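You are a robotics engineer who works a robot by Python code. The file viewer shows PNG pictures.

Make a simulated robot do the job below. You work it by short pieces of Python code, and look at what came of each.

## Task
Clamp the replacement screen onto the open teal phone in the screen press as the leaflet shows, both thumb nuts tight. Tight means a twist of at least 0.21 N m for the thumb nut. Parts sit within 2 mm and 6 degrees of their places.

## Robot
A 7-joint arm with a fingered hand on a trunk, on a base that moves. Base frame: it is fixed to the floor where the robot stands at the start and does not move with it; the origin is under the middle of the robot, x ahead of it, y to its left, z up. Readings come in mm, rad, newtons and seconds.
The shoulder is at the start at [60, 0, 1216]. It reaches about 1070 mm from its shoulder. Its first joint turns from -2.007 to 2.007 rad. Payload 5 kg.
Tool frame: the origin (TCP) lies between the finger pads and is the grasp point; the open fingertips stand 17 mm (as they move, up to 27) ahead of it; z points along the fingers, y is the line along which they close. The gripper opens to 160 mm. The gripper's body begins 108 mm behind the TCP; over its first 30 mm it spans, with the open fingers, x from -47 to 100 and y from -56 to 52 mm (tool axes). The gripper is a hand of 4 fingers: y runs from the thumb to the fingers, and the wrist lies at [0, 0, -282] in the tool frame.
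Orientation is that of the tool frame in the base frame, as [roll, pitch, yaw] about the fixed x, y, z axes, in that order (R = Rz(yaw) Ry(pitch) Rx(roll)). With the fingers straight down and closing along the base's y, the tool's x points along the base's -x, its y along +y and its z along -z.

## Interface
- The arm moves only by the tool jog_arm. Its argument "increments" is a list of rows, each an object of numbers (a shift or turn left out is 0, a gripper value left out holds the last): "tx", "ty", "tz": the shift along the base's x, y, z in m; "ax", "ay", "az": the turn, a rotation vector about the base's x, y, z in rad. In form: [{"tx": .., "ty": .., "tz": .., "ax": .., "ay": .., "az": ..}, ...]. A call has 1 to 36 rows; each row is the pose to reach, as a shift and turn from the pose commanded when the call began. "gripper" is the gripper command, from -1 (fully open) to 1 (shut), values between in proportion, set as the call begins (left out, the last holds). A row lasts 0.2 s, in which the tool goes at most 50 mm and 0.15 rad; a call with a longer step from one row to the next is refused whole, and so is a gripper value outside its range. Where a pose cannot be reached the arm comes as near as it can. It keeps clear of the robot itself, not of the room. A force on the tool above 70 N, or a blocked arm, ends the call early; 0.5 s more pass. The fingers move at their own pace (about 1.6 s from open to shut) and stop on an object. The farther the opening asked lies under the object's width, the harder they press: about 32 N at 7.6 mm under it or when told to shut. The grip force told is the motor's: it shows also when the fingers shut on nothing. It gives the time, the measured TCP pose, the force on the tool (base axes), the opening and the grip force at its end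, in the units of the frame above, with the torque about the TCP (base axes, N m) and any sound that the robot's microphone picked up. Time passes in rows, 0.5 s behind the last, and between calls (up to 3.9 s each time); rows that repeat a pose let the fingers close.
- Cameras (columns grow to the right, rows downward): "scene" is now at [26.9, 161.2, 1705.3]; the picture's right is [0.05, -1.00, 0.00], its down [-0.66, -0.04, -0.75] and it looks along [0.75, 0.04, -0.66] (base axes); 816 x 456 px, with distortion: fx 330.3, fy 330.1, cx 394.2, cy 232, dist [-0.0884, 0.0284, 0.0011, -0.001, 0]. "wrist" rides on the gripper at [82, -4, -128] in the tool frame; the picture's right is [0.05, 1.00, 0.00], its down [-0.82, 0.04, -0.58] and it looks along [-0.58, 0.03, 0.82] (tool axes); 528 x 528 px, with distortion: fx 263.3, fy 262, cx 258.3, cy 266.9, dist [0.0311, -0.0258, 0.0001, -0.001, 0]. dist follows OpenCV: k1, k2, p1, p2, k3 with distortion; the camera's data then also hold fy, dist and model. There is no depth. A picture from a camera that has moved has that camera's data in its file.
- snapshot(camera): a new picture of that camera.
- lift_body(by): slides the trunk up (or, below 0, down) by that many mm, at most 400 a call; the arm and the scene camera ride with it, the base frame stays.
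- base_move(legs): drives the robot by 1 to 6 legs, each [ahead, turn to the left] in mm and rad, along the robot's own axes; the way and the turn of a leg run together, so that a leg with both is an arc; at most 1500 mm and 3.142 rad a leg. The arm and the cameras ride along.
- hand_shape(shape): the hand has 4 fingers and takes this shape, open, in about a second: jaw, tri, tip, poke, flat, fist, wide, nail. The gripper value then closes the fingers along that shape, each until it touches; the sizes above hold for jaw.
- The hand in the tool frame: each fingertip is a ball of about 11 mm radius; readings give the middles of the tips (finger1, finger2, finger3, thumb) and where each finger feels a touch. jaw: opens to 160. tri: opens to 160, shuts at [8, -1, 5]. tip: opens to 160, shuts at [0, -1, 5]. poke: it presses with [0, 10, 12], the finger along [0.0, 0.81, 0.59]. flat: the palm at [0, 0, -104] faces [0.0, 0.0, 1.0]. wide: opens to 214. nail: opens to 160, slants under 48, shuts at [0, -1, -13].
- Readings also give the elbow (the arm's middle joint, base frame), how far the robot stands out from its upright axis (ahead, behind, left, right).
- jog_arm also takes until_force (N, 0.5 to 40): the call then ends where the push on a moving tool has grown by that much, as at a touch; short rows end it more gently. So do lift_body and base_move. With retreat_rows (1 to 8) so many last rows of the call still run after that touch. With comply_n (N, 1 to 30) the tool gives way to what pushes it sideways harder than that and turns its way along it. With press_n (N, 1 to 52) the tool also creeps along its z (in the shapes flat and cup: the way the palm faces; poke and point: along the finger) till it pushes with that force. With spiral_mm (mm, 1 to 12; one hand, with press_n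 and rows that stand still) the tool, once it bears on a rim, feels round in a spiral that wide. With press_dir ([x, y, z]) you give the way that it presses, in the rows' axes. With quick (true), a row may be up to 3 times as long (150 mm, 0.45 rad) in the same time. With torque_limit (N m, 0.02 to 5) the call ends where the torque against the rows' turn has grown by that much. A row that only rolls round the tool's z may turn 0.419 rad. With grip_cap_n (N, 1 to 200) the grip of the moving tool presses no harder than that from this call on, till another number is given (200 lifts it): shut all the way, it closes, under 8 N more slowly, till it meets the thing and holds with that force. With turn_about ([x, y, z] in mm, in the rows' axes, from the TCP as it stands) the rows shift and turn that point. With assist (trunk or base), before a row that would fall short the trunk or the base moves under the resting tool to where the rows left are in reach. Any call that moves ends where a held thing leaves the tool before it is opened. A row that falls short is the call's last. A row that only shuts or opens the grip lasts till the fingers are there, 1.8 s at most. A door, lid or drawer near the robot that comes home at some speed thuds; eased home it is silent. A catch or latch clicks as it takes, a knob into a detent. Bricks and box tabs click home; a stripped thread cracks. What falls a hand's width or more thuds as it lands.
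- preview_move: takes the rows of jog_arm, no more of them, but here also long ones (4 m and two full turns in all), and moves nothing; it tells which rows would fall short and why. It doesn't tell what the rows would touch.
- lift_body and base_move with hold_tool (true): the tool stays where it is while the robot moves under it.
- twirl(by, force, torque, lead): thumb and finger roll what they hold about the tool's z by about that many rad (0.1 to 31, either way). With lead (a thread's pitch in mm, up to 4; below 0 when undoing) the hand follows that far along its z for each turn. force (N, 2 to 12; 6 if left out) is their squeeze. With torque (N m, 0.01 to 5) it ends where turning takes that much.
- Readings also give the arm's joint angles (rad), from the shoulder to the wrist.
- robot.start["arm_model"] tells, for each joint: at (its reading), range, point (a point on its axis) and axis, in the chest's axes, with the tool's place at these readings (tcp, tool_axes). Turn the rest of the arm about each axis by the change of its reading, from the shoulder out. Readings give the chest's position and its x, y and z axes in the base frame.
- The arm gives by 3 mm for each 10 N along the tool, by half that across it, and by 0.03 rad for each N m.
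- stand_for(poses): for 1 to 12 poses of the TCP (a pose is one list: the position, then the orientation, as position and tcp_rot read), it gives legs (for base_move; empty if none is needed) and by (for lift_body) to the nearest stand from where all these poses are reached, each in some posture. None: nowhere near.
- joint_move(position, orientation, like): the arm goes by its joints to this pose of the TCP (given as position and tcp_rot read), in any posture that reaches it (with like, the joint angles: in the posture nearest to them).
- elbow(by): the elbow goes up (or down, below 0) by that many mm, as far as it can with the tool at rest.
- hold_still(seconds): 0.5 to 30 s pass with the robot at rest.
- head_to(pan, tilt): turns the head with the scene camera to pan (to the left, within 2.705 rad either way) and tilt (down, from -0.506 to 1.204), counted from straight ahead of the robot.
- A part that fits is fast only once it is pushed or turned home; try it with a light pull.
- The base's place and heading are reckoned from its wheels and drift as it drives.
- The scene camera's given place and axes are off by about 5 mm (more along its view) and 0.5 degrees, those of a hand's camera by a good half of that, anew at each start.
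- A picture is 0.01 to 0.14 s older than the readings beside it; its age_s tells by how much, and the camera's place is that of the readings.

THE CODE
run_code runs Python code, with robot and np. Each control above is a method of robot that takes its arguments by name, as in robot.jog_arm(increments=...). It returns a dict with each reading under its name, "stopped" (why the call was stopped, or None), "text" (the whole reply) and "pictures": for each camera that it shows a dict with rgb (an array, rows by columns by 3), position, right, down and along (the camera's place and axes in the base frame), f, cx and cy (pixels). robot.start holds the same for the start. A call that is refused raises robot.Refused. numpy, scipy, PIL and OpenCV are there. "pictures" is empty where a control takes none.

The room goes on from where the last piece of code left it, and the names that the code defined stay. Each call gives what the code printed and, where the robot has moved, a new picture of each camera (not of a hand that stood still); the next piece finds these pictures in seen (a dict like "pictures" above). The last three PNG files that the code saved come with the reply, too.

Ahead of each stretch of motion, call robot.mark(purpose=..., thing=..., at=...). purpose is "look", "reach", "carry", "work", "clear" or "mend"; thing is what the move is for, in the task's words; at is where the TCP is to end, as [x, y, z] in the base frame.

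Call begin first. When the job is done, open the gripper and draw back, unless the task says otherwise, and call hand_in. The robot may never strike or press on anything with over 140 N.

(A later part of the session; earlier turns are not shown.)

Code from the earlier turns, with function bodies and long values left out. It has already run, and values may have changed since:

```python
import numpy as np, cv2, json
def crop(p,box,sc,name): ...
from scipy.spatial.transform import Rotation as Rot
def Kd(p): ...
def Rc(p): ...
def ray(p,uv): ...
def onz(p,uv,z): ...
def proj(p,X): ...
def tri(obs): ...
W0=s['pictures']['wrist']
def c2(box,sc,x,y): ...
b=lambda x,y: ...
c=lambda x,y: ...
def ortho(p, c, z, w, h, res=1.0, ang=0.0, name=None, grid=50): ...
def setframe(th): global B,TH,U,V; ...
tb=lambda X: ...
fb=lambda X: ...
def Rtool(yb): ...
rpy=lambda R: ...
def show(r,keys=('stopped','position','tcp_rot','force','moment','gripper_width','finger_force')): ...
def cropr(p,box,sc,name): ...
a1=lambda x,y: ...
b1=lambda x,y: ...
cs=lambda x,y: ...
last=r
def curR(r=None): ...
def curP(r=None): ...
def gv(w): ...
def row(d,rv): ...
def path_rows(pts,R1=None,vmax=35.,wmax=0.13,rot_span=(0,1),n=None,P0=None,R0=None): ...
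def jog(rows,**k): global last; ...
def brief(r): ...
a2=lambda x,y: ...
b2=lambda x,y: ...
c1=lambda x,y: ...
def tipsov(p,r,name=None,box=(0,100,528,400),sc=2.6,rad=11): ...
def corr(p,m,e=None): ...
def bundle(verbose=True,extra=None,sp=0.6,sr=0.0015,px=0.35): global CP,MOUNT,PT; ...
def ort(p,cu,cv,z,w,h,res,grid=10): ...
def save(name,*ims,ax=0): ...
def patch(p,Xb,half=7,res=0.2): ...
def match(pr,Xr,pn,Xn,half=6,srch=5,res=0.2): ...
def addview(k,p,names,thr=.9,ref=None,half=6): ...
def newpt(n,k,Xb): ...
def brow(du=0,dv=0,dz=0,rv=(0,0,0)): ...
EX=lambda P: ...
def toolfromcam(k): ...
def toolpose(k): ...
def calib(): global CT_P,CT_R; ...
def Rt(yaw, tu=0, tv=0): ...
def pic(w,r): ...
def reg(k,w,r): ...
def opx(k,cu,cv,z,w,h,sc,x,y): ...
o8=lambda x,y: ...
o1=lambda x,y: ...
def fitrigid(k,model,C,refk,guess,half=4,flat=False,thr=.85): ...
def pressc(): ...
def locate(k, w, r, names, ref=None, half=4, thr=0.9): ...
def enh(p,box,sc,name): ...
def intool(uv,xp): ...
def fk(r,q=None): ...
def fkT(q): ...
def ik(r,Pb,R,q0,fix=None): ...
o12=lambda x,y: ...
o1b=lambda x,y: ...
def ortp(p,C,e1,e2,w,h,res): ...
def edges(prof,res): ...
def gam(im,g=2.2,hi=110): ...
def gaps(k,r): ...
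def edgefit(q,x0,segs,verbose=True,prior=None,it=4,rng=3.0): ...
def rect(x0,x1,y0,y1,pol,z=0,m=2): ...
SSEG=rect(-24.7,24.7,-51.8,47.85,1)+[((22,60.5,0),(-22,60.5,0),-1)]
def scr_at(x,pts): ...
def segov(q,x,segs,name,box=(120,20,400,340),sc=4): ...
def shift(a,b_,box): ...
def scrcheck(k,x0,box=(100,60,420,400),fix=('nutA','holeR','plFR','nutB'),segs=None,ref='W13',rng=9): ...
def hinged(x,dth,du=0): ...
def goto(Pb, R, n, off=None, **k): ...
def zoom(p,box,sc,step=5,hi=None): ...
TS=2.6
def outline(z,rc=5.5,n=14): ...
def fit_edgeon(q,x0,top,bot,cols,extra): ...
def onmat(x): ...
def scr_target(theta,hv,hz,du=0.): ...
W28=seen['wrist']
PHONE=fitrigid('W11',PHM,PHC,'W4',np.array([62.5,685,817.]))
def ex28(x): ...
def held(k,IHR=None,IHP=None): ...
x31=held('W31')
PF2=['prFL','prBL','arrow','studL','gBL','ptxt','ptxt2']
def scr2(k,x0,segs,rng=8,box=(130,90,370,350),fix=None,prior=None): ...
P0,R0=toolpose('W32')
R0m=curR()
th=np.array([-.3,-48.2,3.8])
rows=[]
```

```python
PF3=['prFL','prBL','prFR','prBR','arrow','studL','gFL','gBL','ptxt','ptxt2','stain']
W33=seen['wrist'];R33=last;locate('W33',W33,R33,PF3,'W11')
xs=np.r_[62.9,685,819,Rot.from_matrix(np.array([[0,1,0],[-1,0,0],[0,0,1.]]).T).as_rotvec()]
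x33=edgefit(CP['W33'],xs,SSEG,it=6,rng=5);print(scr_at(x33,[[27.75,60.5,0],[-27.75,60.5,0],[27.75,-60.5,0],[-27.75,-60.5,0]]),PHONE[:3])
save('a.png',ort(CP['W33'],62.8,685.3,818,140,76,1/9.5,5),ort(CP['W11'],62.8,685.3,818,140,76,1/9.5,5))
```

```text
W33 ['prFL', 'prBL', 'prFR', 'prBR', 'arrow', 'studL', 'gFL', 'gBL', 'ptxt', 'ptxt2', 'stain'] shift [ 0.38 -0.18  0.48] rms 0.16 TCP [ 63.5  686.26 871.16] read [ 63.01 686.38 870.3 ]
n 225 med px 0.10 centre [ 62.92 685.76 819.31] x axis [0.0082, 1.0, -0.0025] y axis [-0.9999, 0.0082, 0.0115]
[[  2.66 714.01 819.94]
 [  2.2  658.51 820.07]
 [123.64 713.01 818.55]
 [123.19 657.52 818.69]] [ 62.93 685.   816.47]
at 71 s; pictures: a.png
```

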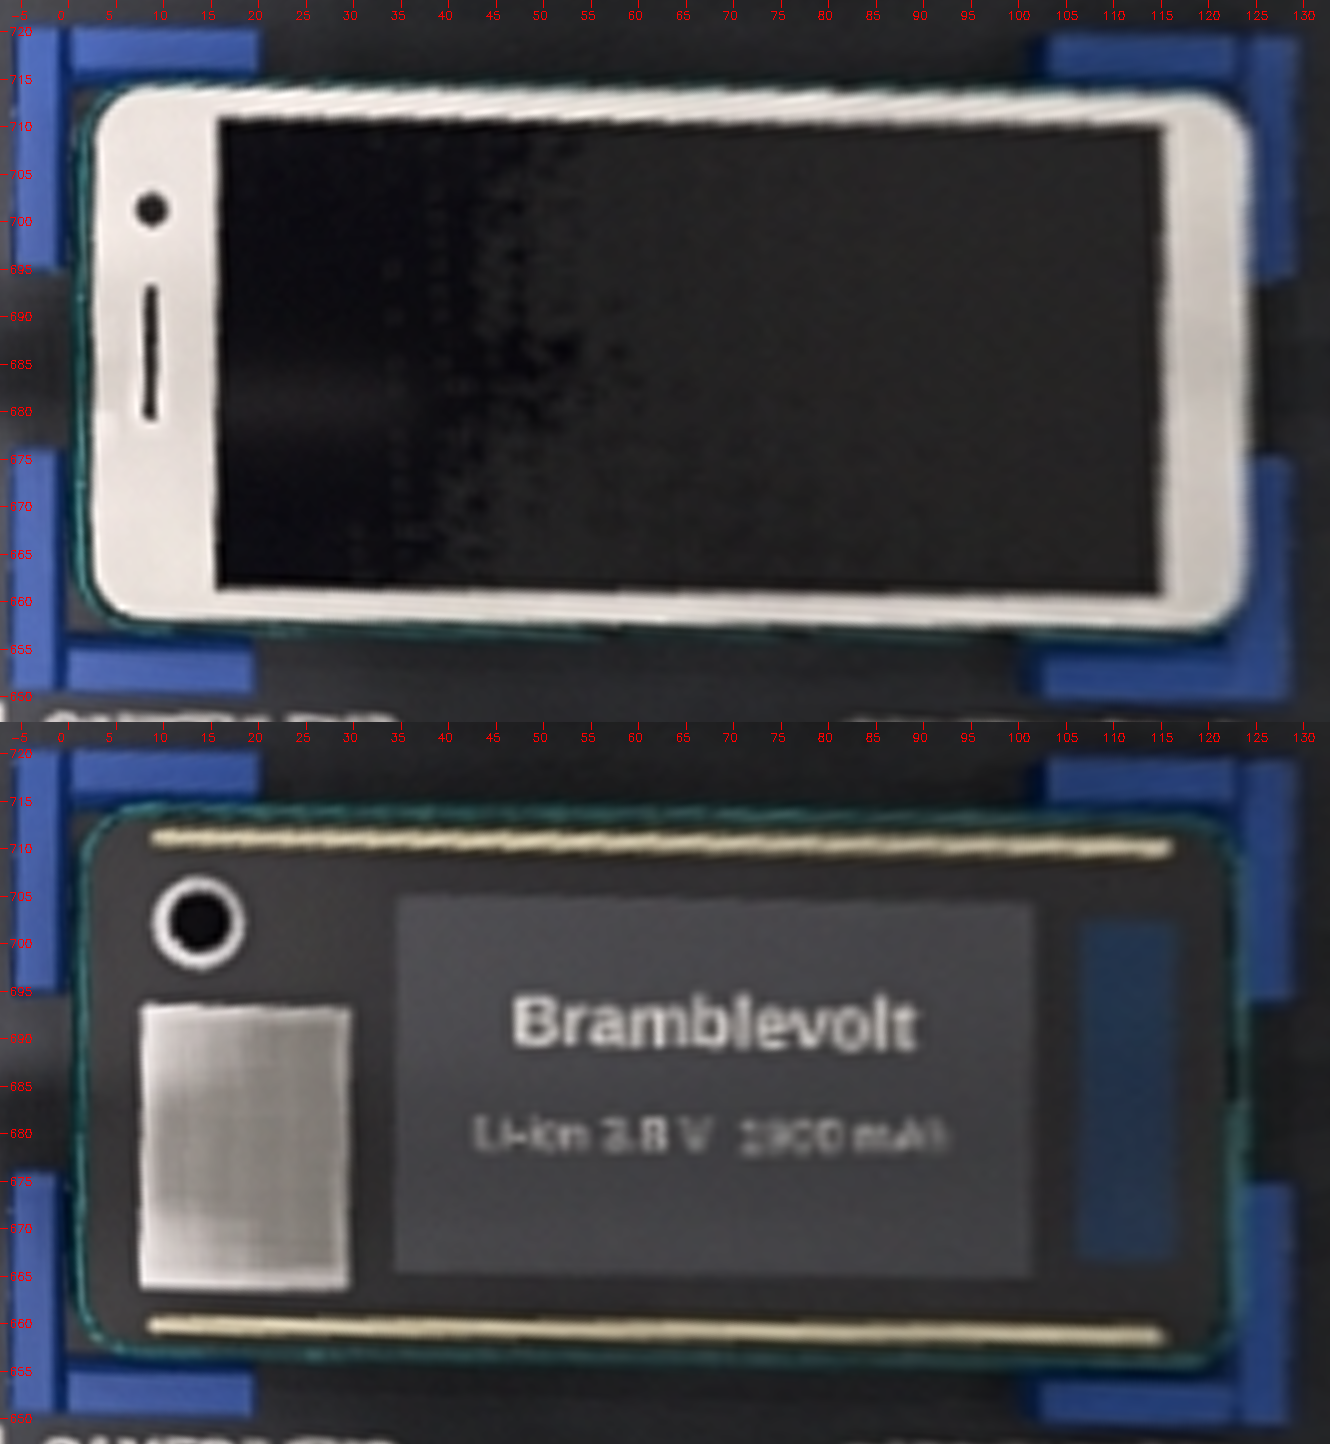

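```python
for n in ['holeL','holeR','plFL','plBL','plFR','studL','studR','nutA','nutB']:print(n,PT[n])
def ortv(p,C,e1,w,h,res):
    im=ortp(p,np.array(C,float),np.array(e1,float),np.array([0,0,1.]),w,h,res).copy();H=im.shape[0]
    for z in range(int(C[2]-h/2)+1,int(C[2]+h/2)):
        if z%2==0:y0=int(round(H/2-(z-C[2])/res));cv2.line(im,(0,y0),(7,y0),(255,0,0),1);cv2.putText(im,str(z),(9,y0+4),0,.35,(255,0,0),1)
    return im
save('a.png',ortv(CP['W11'],[195.3,747.5,815],[0,-1,0],80,32,1/12),ortv(CP['W28'],[195.3,747.5,815],[0,-1,0],80,32,1/12),ortv(CP['W4'],[235,722.6,815],[1,0,0],80,32,1/12))
save('b.png',ortv(CP['W0'],[360,721.6,815],[1,0,0],80,32,1/12),ortv(CP['W4'],[375.2,680.7,815],[0,-1,0],80,32,1/12),ortv(CP['W28'],[-21.3,685.5,830],[0,-1,0],80,44,1/12))
```

```text
holeL [210.85 747.95 823.98]
holeR [378.78 746.39 823.95]
plFL [195.54 722.65 823.9 ]
plBL [195.75 772.3  824.02]
plFR [392.63 721.79 824.02]
studL [-21.08 685.59 846.15]
studR [146.53 684.56 846.15]
nutA [375.07 680.72 820.16]
nutB [456.51 775.37 820.15]
at 71 s; pictures: a.png, b.png
```

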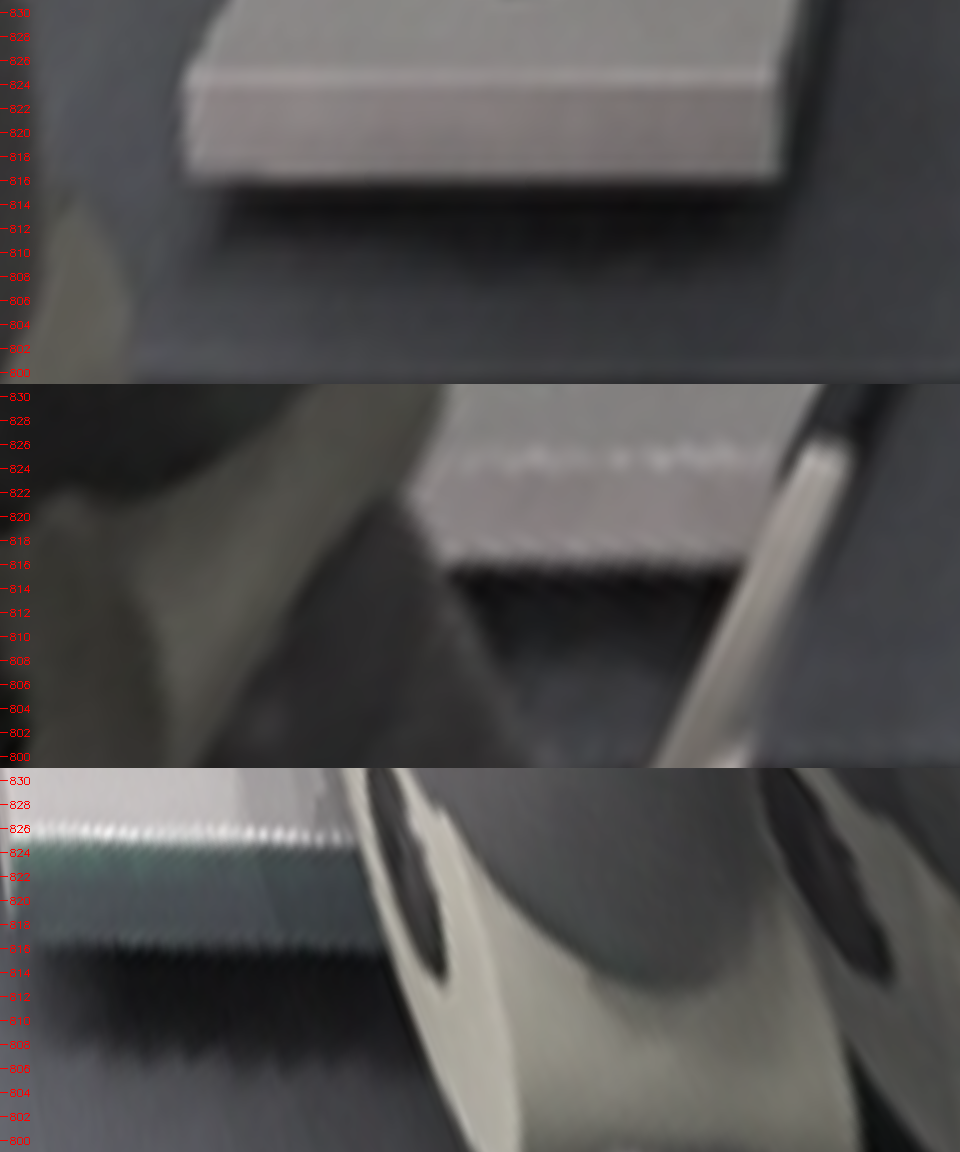

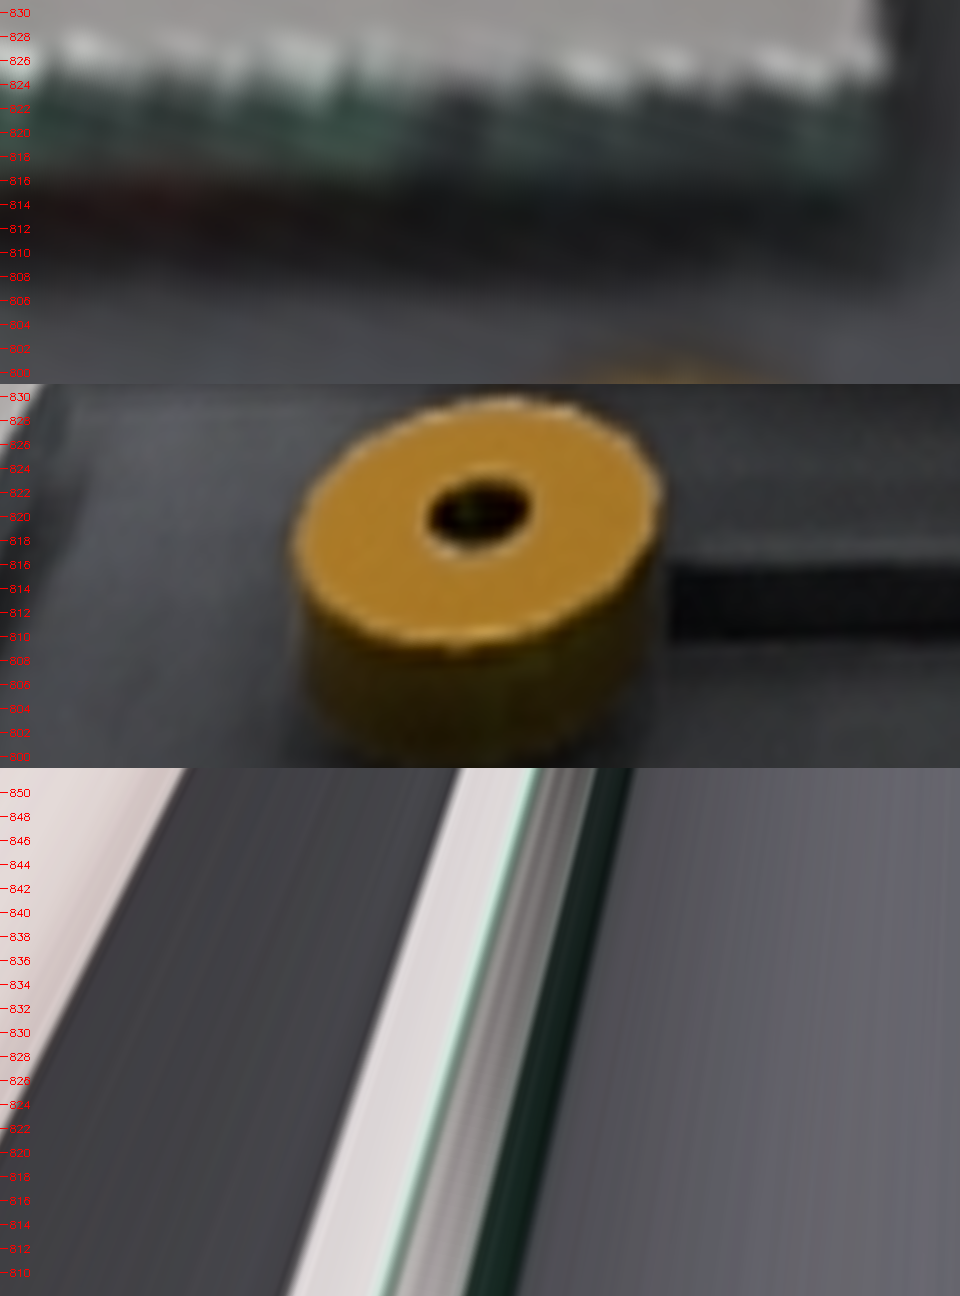

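```python
robot.mark(purpose='reach',thing='clamp bar',at=[float(x) for x in fb([294.8,747.2,826.5])])
rows=path_rows([[110,695,885],[285,747,885],[294.8,747.2,850],[294.8,747.2,826.8]],Rt(89.47,0,1.7),vmax=34)
r=jog(rows,gripper=gv(66))
```

```text
t 74.1 stop None | pos [295.41 747.42 826.5 ] yaw 89.21 tilt(u,v) 0.07 1.18 | F [-1.09 -1.07 -0.4 ] M [-0.01 -0.06 -0.02] | w 65.8 f 0.0
    {'fingertips': [[30.8, 44.0, 5.3], [-1.0, 43.7, 5.9], [-30.0, 42.7, 5.5], [-0.6, -45.4, 3.1]], 'joint angles': [0.379, 0.867, -0.157, 1.799, 0.141, 0.553, -0.852], "joints allow a turn about the tool's z of": [4.887, -2.967]}
at 74 s; pictures: scene, wrist
```

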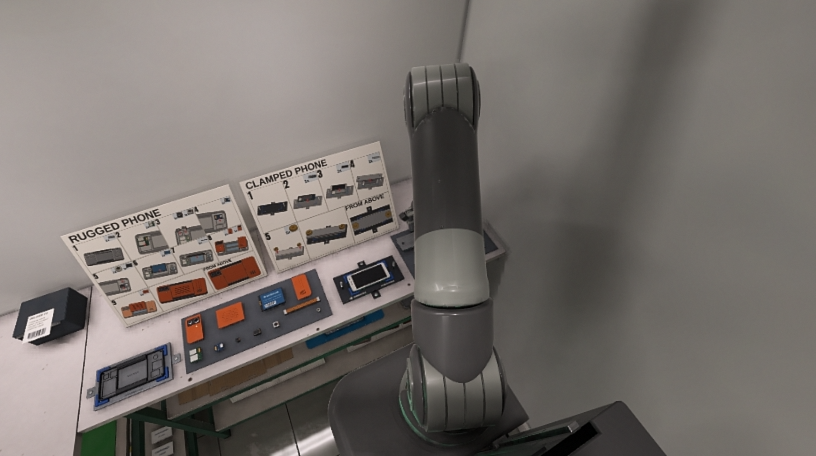

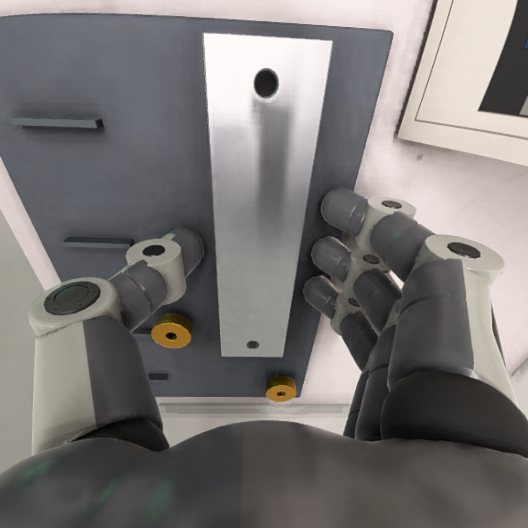

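```python
W34=seen['wrist'];R34=last;locate('W34',W34,R34,['holeL','plFL','plBL','plFR','holeR','nutA','nutB','matBL'],'W12',thr=.85)
P,R=toolpose('W34')
for t in last['fingertips']:print(tb(fb(P)+R@t))
save('a.png',ort(CP['W34'],295,747,824,220,90,1/6))
```

```text
W34 ['plFL', 'plBL', 'plFR', 'nutA', 'matBL'] shift [-1.69 -0.17  0.26] rms 0.91 TCP [293.77 746.47 827.01] read [295.41 747.42 826.5 ]
[263.81 791.13 822.46]
[295.6  790.24 821.87]
[324.57 788.69 822.26]
[293.51 701.13 823.12]
at 74 s; pictures: a.png
```

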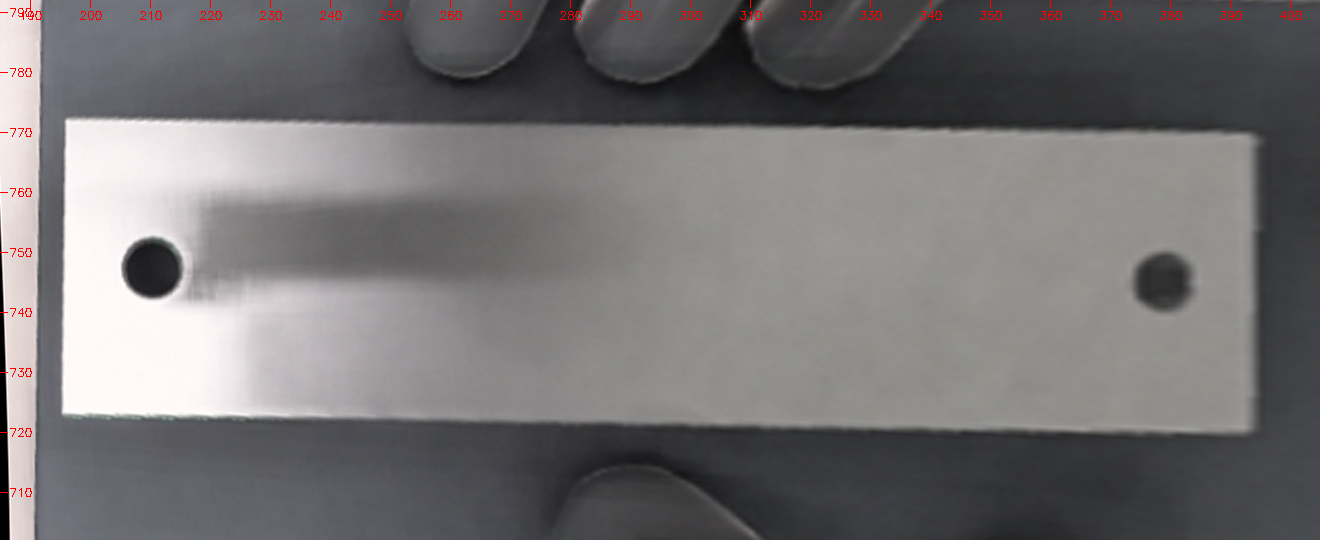

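```python
r=jog([brow(.3,0,-1.2,np.radians([.4,0,0]))])
r=jog([brow()]*5,gripper=gv(38),grip_cap_n=18)
ok=44<r['gripper_width']<50 and r['finger_force']>12
print(ok)
if ok:
    robot.mark(purpose='carry',thing='clamp bar',at=[float(x) for x in fb([62.7,685,834])])
    r=jog(path_rows([[295,745,890],[75,687,895],[62.7,685.2,866]],None,vmax=32))
```

```text
t 74.5 stop None | pos [294.43 747.4  825.7 ] yaw 89.32 tilt(u,v) -0.15 1.70 | F [-0.46  0.73 -0.8 ] M [-0.   -0.01 -0.02] | w 65.8 f 0.0
    {'fingertips': [[30.8, 44.0, 5.3], [-1.0, 43.7, 5.9], [-30.0, 42.7, 5.5], [-0.6, -45.4, 3.1]], 'joint angles': [0.393, 0.866, -0.145, 1.808, 0.152, 0.536, -0.859], "joints allow a turn about the tool's z of": [4.887, -2.967]}
t 76.3 stop None | pos [294.23 747.7  825.3 ] yaw 89.32 tilt(u,v) -0.15 1.81 | F [ 0.18 -0.61  0.1 ] M [-0.02 -0.01  0.02] | w 46.9 f 18.1
    {'mean force': [-0.18, -0.3, -0.05], 'fingertips': [[29.8, 33.3, 6.3], [0.4, 32.7, 6.6], [-30.5, 33.4, 5.3], [0.5, -35.1, 2.6]], 'touch': [[30.6, 24.6, 6.2], [-0.1, 25.3, 5.0], [-29.4, 24.8, 5.3], [0.4, -24.7, 3.5]], 'joint angles': [0.394, 0.866, -0.145, 1.808, 0.154, 0.536, -0.859], "joints allow a turn about the tool's z of": [4.887, -2.967]}
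True
t 79.3 stop None | pos [ 62.82 684.08 864.7 ] yaw 89.15 tilt(u,v) -0.15 1.64 | F [-0.71 -0.14 -2.8 ] M [-0.    0.02 -0.03] | w 46.9 f 18.2
    {'fingertips': [[29.8, 33.3, 6.3], [0.4, 32.7, 6.6], [-30.5, 33.4, 5.3], [0.5, -35.1, 2.6]], 'touch': [[30.3, 25.0, 5.5], [0.0, 25.2, 4.6], [-29.8, 24.8, 5.6], [0.4, -25.0, 3.5]], 'joint angles': [-0.063, 0.611, -0.147, 2.238, 0.239, 0.328, -0.424], "joints allow a turn about the tool's z of": [4.538, -3.665]}
at 79 s; pictures: scene, wrist
```

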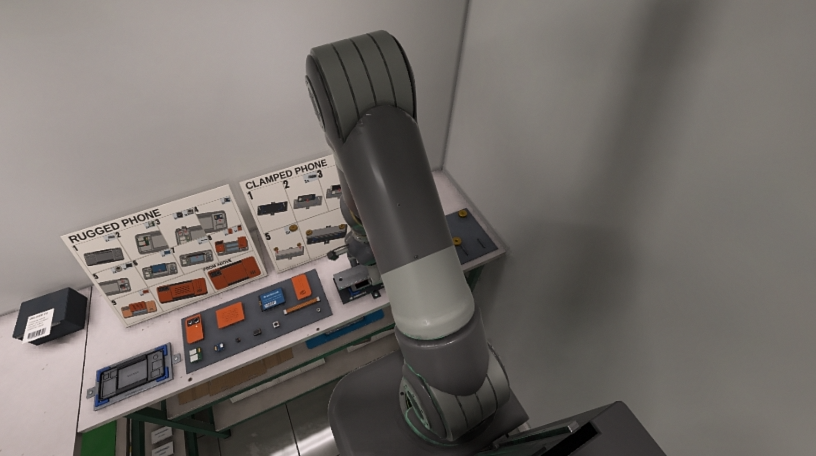

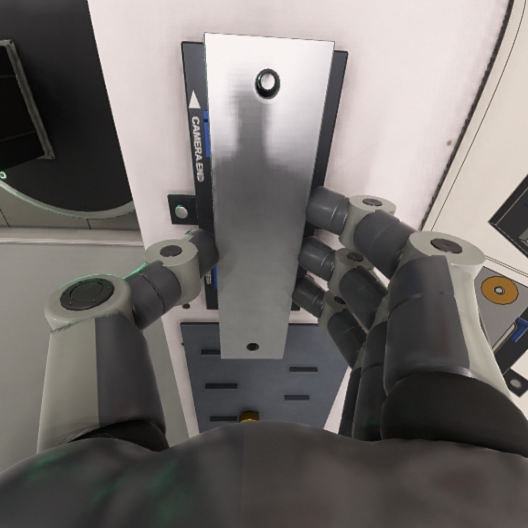

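```python
W35=seen['wrist'];R35=last
PF4=['prFL','prBL','prFR','arrow','ptxt','ptxt2','stain','boltF']
locate('W35',W35,R35,PF4,'W11',thr=.9,half=3)
def circ(cx_,cy_,r_,pol,n=14,z=0):
    a=np.linspace(0,2*np.pi,n+1);P=np.c_[cx_+r_*np.cos(a),cy_+r_*np.sin(a),np.full(n+1,z)];return [(P[i],P[i+1],pol) for i in range(n)]
BSEG=[((-96,-24.8,0),(-40,-24.8,0),-1),((30,-24.8,0),(65,-24.8,0),-1),((-42,24.8,0),(-96,24.8,0),-1),((99.1,-22,0),(99.1,22,0),-1),((80,24.8,0),(97,24.8,0),1)][:4]+circ(-84,0,4.9,1)+circ(84,0,4.9,1)
def bar(k,z):
    P,R=toolpose(k)
    x=edgefit(CP[k],np.r_[P[0]+.3,P[1],P[2]-1.6,0,0,-.013],BSEG,it=5,rng=3,prior=lambda x:[x[3]/.006,x[4]/.02])
    h=scr_at(x,[[-84,0,-8],[84,0,-8]]);print('holes',h.round(2).tolist(),'studs',PT['studL'],PT['studR']);segov(CP[k],x,BSEG,'a.png',(170,20,370,370),3.6);return x
xb=bar('W35',863)
save('b.png',zoom(W35,(245,60,290,105),14),zoom(W35,(230,325,275,370),14),ax=1)
print(proj(CP['W35'],fb(PT['studL'])))
```

```text
W35 ['prFL', 'prBL', 'prFR', 'arrow', 'ptxt', 'ptxt2', 'stain'] shift [ 0.07 -0.28  0.45] rms 0.06 TCP [ 63.04 683.68 865.53] read [ 62.82 684.08 864.7 ]
n 194 med px 0.20 centre [ 63.45 683.75 863.69] x axis [0.9998, -0.015, 0.0101] y axis [0.015, 0.9999, -0.007]
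holes [[-20.45, 684.95, 854.84], [147.52, 682.43, 856.53]] studs [-21.08 685.59 846.15] [146.53 684.56 846.15]
[[267.    81.17]]
at 79 s; pictures: a.png, b.png
```

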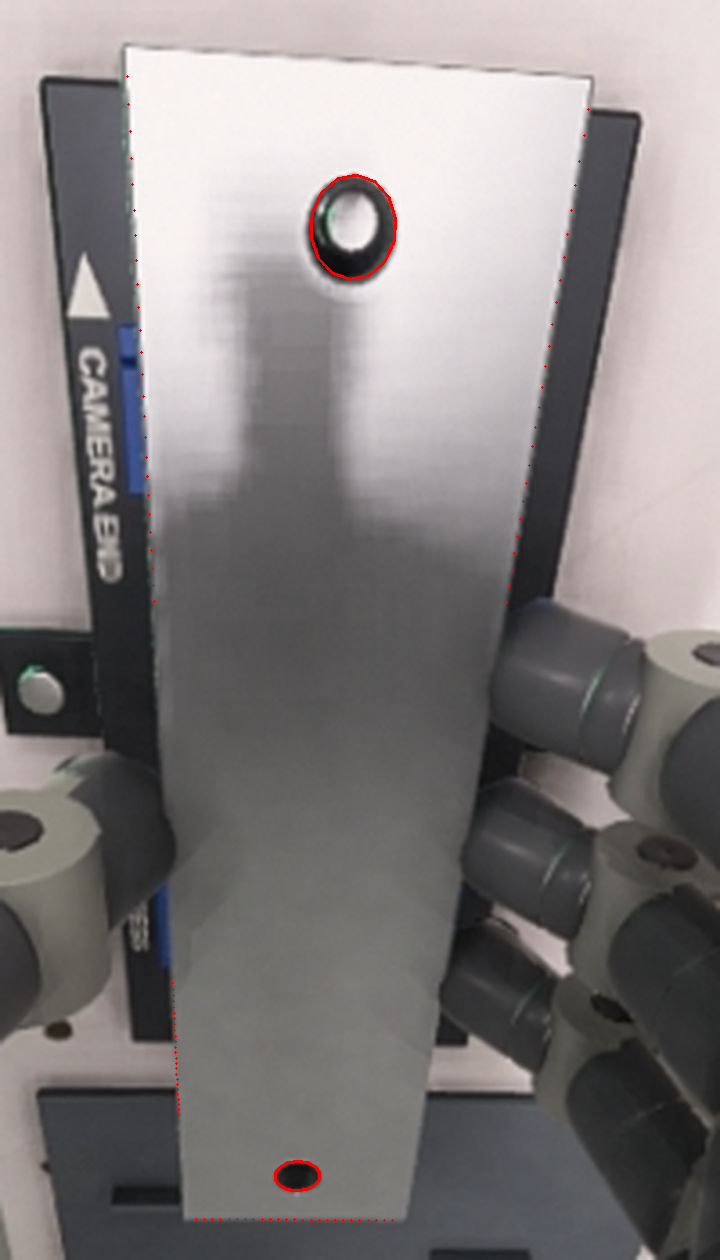

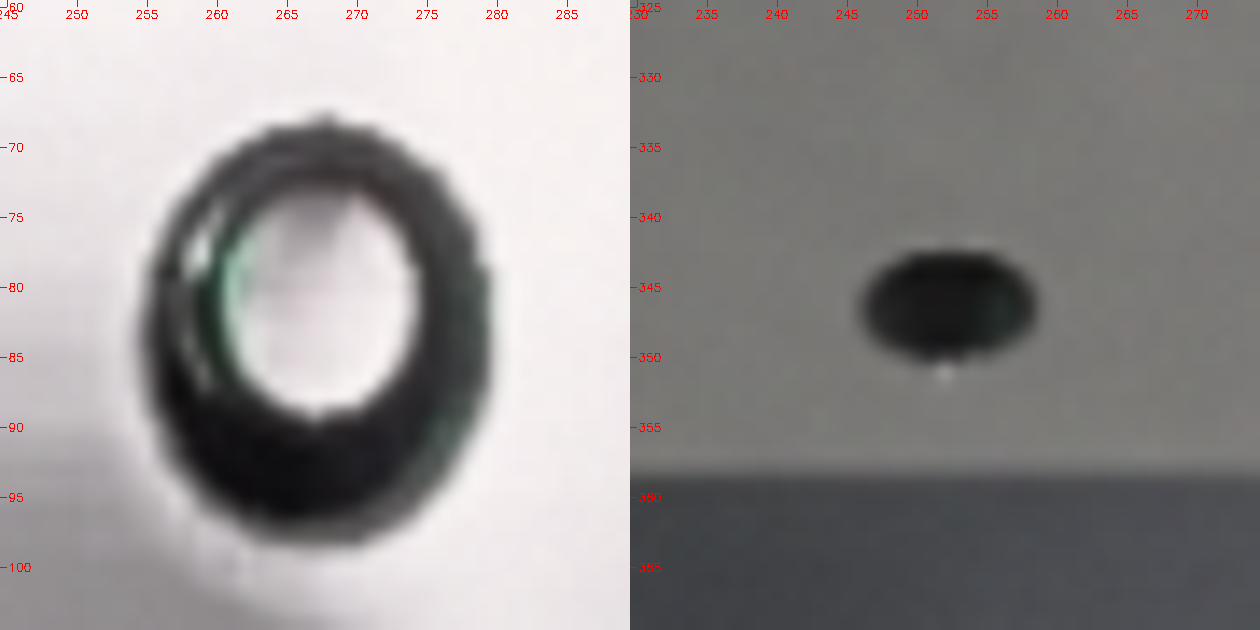

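```python
rv=np.radians([0,.2,.46])
zs=[-1.5,-4,-6.5,-8,-9.5,-11,-13,-16,-20,-24,-27.5,-29.5,-31,-32,-33,-34,-35,-36]
rows=[brow(-.6*min(1,-z/4),1.3*min(1,-z/4),z,rv*min(1,-z/4)) for z in zs]
r=jog(rows,until_force=4)
```

```text
t 82.6 stop stopped in row 14: the force on the tool changed by as much as was asked; the commanded pose now lies on the row's line, as far along as the tool got | pos [ 62.74 687.03 837.  ] yaw 89.72 tilt(u,v) -0.22 1.58 | F [-0.32 -0.52 -2.3 ] M [-0.02 -0.01 -0.01] | w 47.0 f 17.9
    {'fingertips': [[29.8, 33.3, 6.3], [0.4, 32.7, 6.6], [-30.5, 33.4, 5.3], [0.5, -35.1, 2.6]], 'touch': [[30.5, 24.3, 6.2], [0.4, 24.8, 5.7], [-30.7, 24.9, 5.6], [0.5, -25.6, 3.7]], 'joint angles': [-0.03, 0.686, -0.108, 2.213, 0.264, 0.265, -0.428], "joints allow a turn about the tool's z of": [4.538, -3.84], 'stopped in row 14': "the force on the tool changed by as much as was asked; the commanded pose now lies on the row's line, as far along as the tool got"}
at 83 s; pictures: scene, wrist
```

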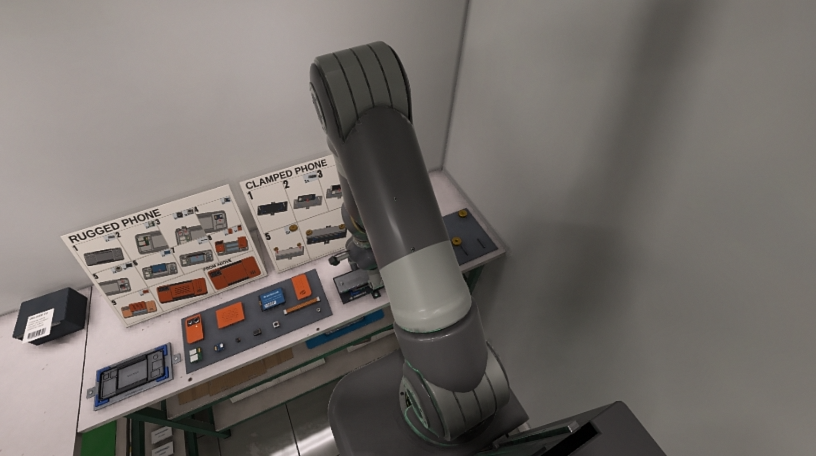

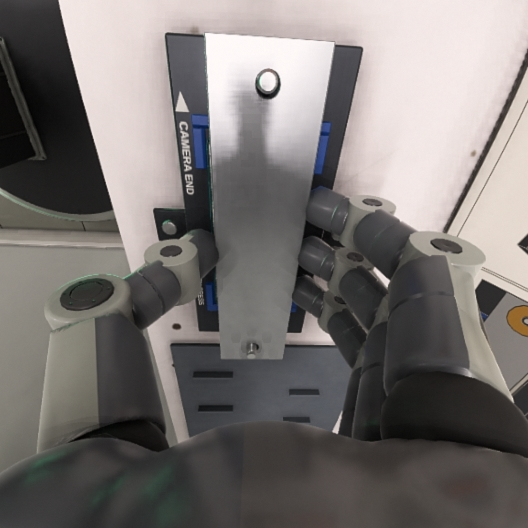

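```python
W36=seen['wrist'];R36=last
locate('W36',W36,R36,PF4,'W9',thr=.9,half=3);xb=bar('W36',835)
P,R=toolpose('W36')
for t in last['fingertips']:print(tb(fb(P)+R@t))
save('b.png',zoom(W36,(245,60,290,105),14),zoom(W36,(230,325,275,370),14),ax=1)
```

```text
W36 ['prFL', 'prBL', 'prFR', 'arrow', 'ptxt', 'ptxt2', 'stain'] shift [ 0.27 -0.73  0.77] rms 0.1 TCP [ 63.16 685.91 837.87] read [ 62.74 687.03 837.  ]
n 178 med px 0.12 centre [ 63.46 685.87 836.19] x axis [0.9999, -0.009, 0.0111] y axis [0.0091, 0.9999, -0.0083]
holes [[-20.45, 686.56, 827.26], [147.54, 685.05, 829.13]] studs [-21.08 685.59 846.15] [146.53 684.56 846.15]
[ 33.51 719.52 832.58]
[ 62.91 718.78 832.15]
[ 93.82 719.28 833.36]
[ 62.46 650.89 834.32]
at 83 s; pictures: a.png, b.png
```

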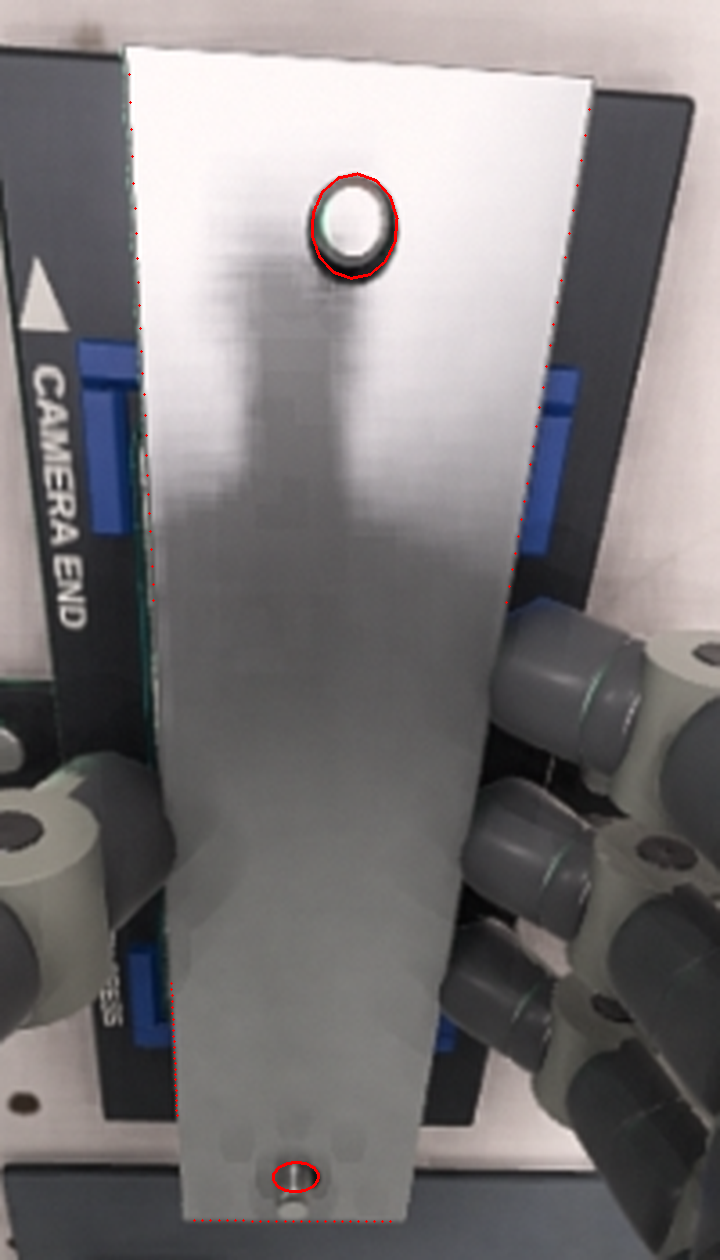

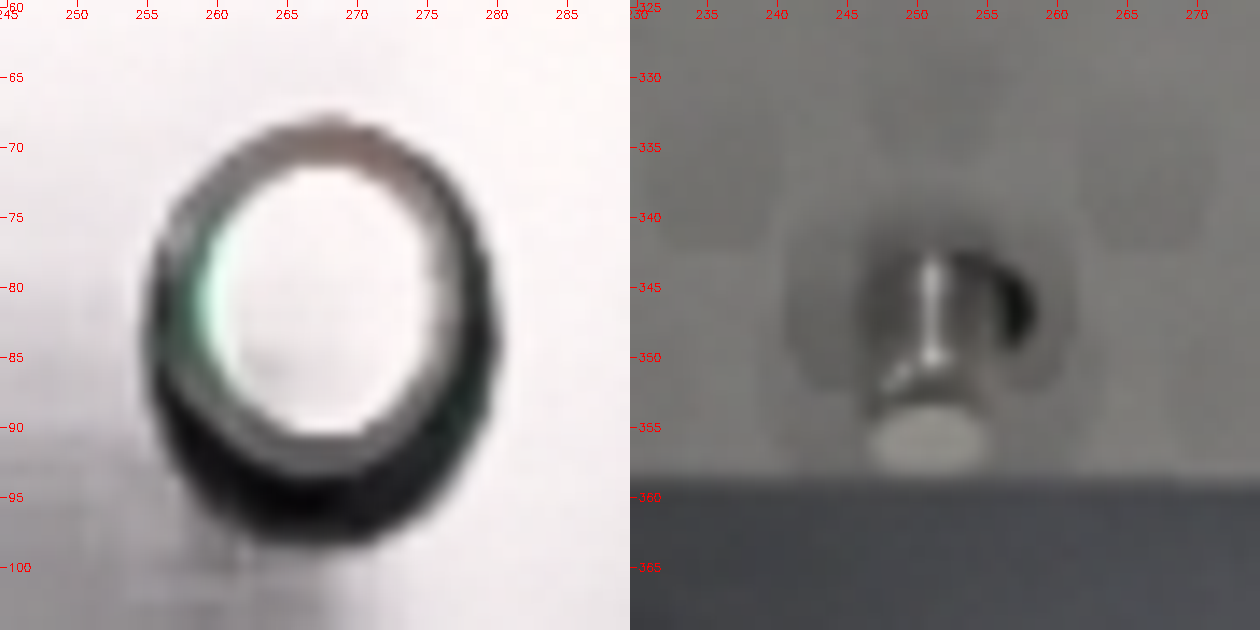

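```python
rv=np.radians([0,.25,.08])
rows=[brow(-.6,-.6,z,rv) for z in (-.6,-1.6,-2.6,-3.5,-4.3,-5.1,-5.9,-6.7,-7.5,-8.3)]
r=jog(rows,until_force=4.5)
```

```text
t 83.7 stop stopped in row 3: the force on the tool changed by as much as was asked; the commanded pose now lies on the row's line, as far along as the tool got | pos [ 62.46 686.61 836.7 ] yaw 89.72 tilt(u,v) -0.22 1.58 | F [-0.59  0.14 -1.8 ] M [ 0.01 -0.04 -0.02] | w 47.0 f 17.6
    {'fingertips': [[29.8, 33.3, 6.3], [0.4, 32.7, 6.6], [-30.5, 33.4, 5.3], [0.5, -35.1, 2.6]], 'touch': [[30.0, 25.4, 6.4], [-0.1, 24.7, 4.9], [-29.5, 25.0, 6.5], [-0.3, -24.4, 4.3]], 'joint angles': [-0.028, 0.686, -0.106, 2.215, 0.264, 0.265, -0.428], "joints allow a turn about the tool's z of": [4.538, -3.84], 'stopped in row 3': "the force on the tool changed by as much as was asked; the commanded pose now lies on the row's line, as far along as the tool got"}
at 84 s; pictures: scene, wrist
```

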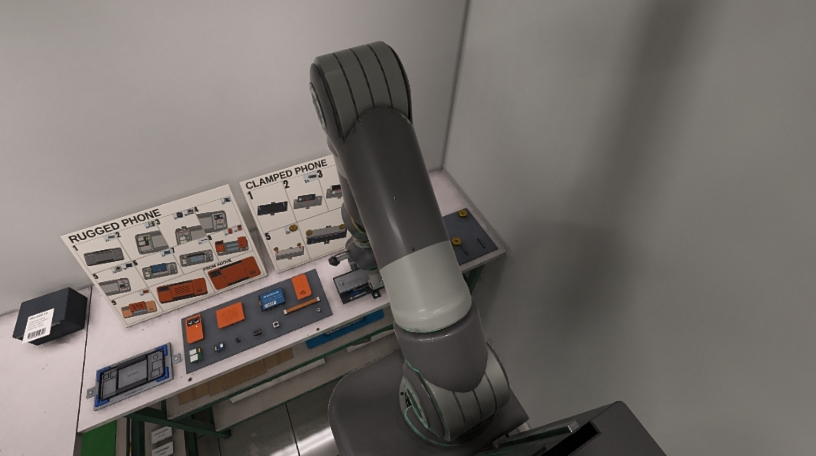

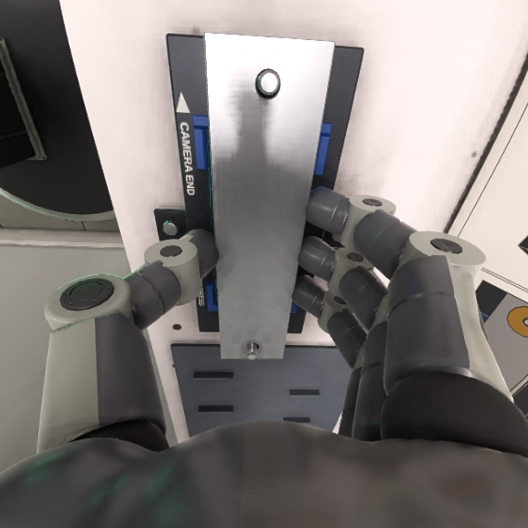

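```python
W37=seen['wrist'];R37=last
locate('W37',W37,R37,PF4,'W9',thr=.9,half=3);xb=bar('W37',831)
```

```text
W37 ['prFL', 'prBL', 'prFR', 'arrow', 'ptxt', 'ptxt2', 'stain', 'boltF'] shift [ 0.27 -0.77  0.83] rms 0.1 TCP [ 62.86 685.46 837.62] read [ 62.46 686.61 836.7 ]
n 191 med px 0.19 centre [ 63.19 685.47 835.96] x axis [0.9999, -0.008, 0.0064] y axis [0.0081, 0.9998, -0.0156]
holes [[-20.75, 686.02, 827.42], [147.24, 684.68, 828.5]] studs [-21.08 685.59 846.15] [146.53 684.56 846.15]
at 84 s; pictures: a.png
```

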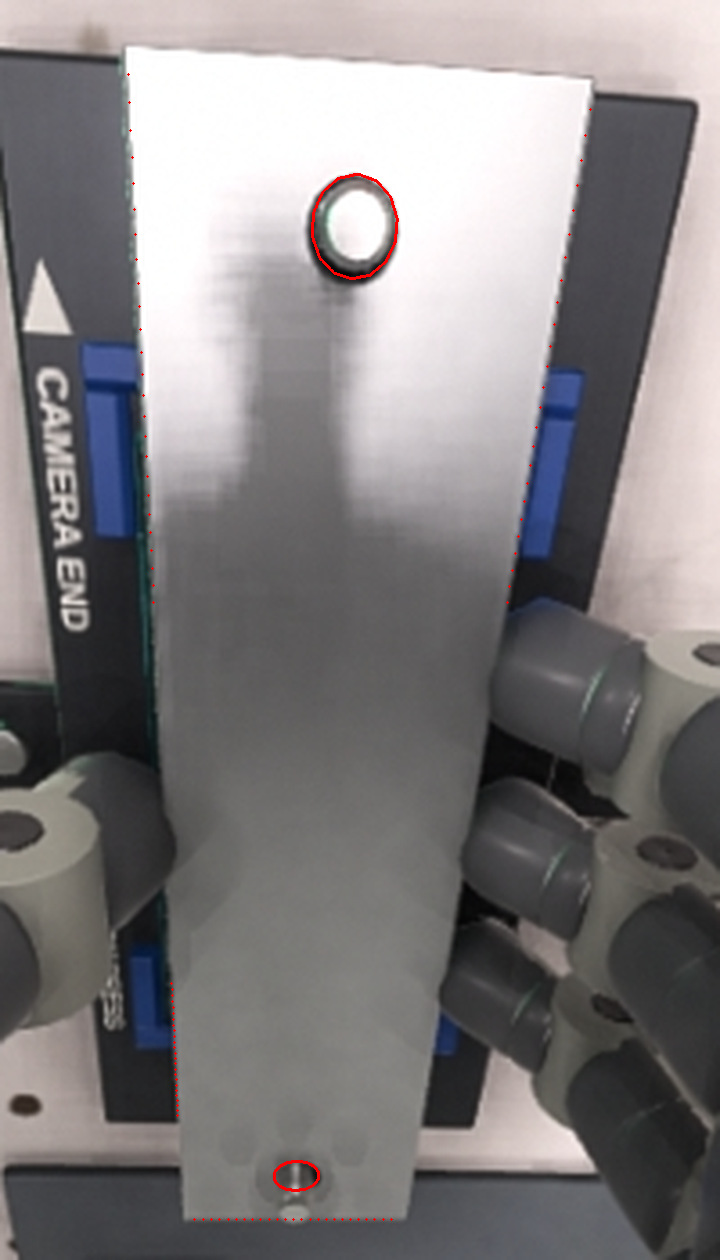

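```python
save('a.png',zoom(W37,(175,340,335,430),8,10,hi=160))
crop(W28,(385,0,528,240),5,'b.png')
save('c.png',zoom(W0,(305,318,385,345),16,5,hi=140),zoom(W28,(255,300,335,345),16,5,hi=200))
```

```text
at 84 s; pictures: a.png, b.png, c.png
```

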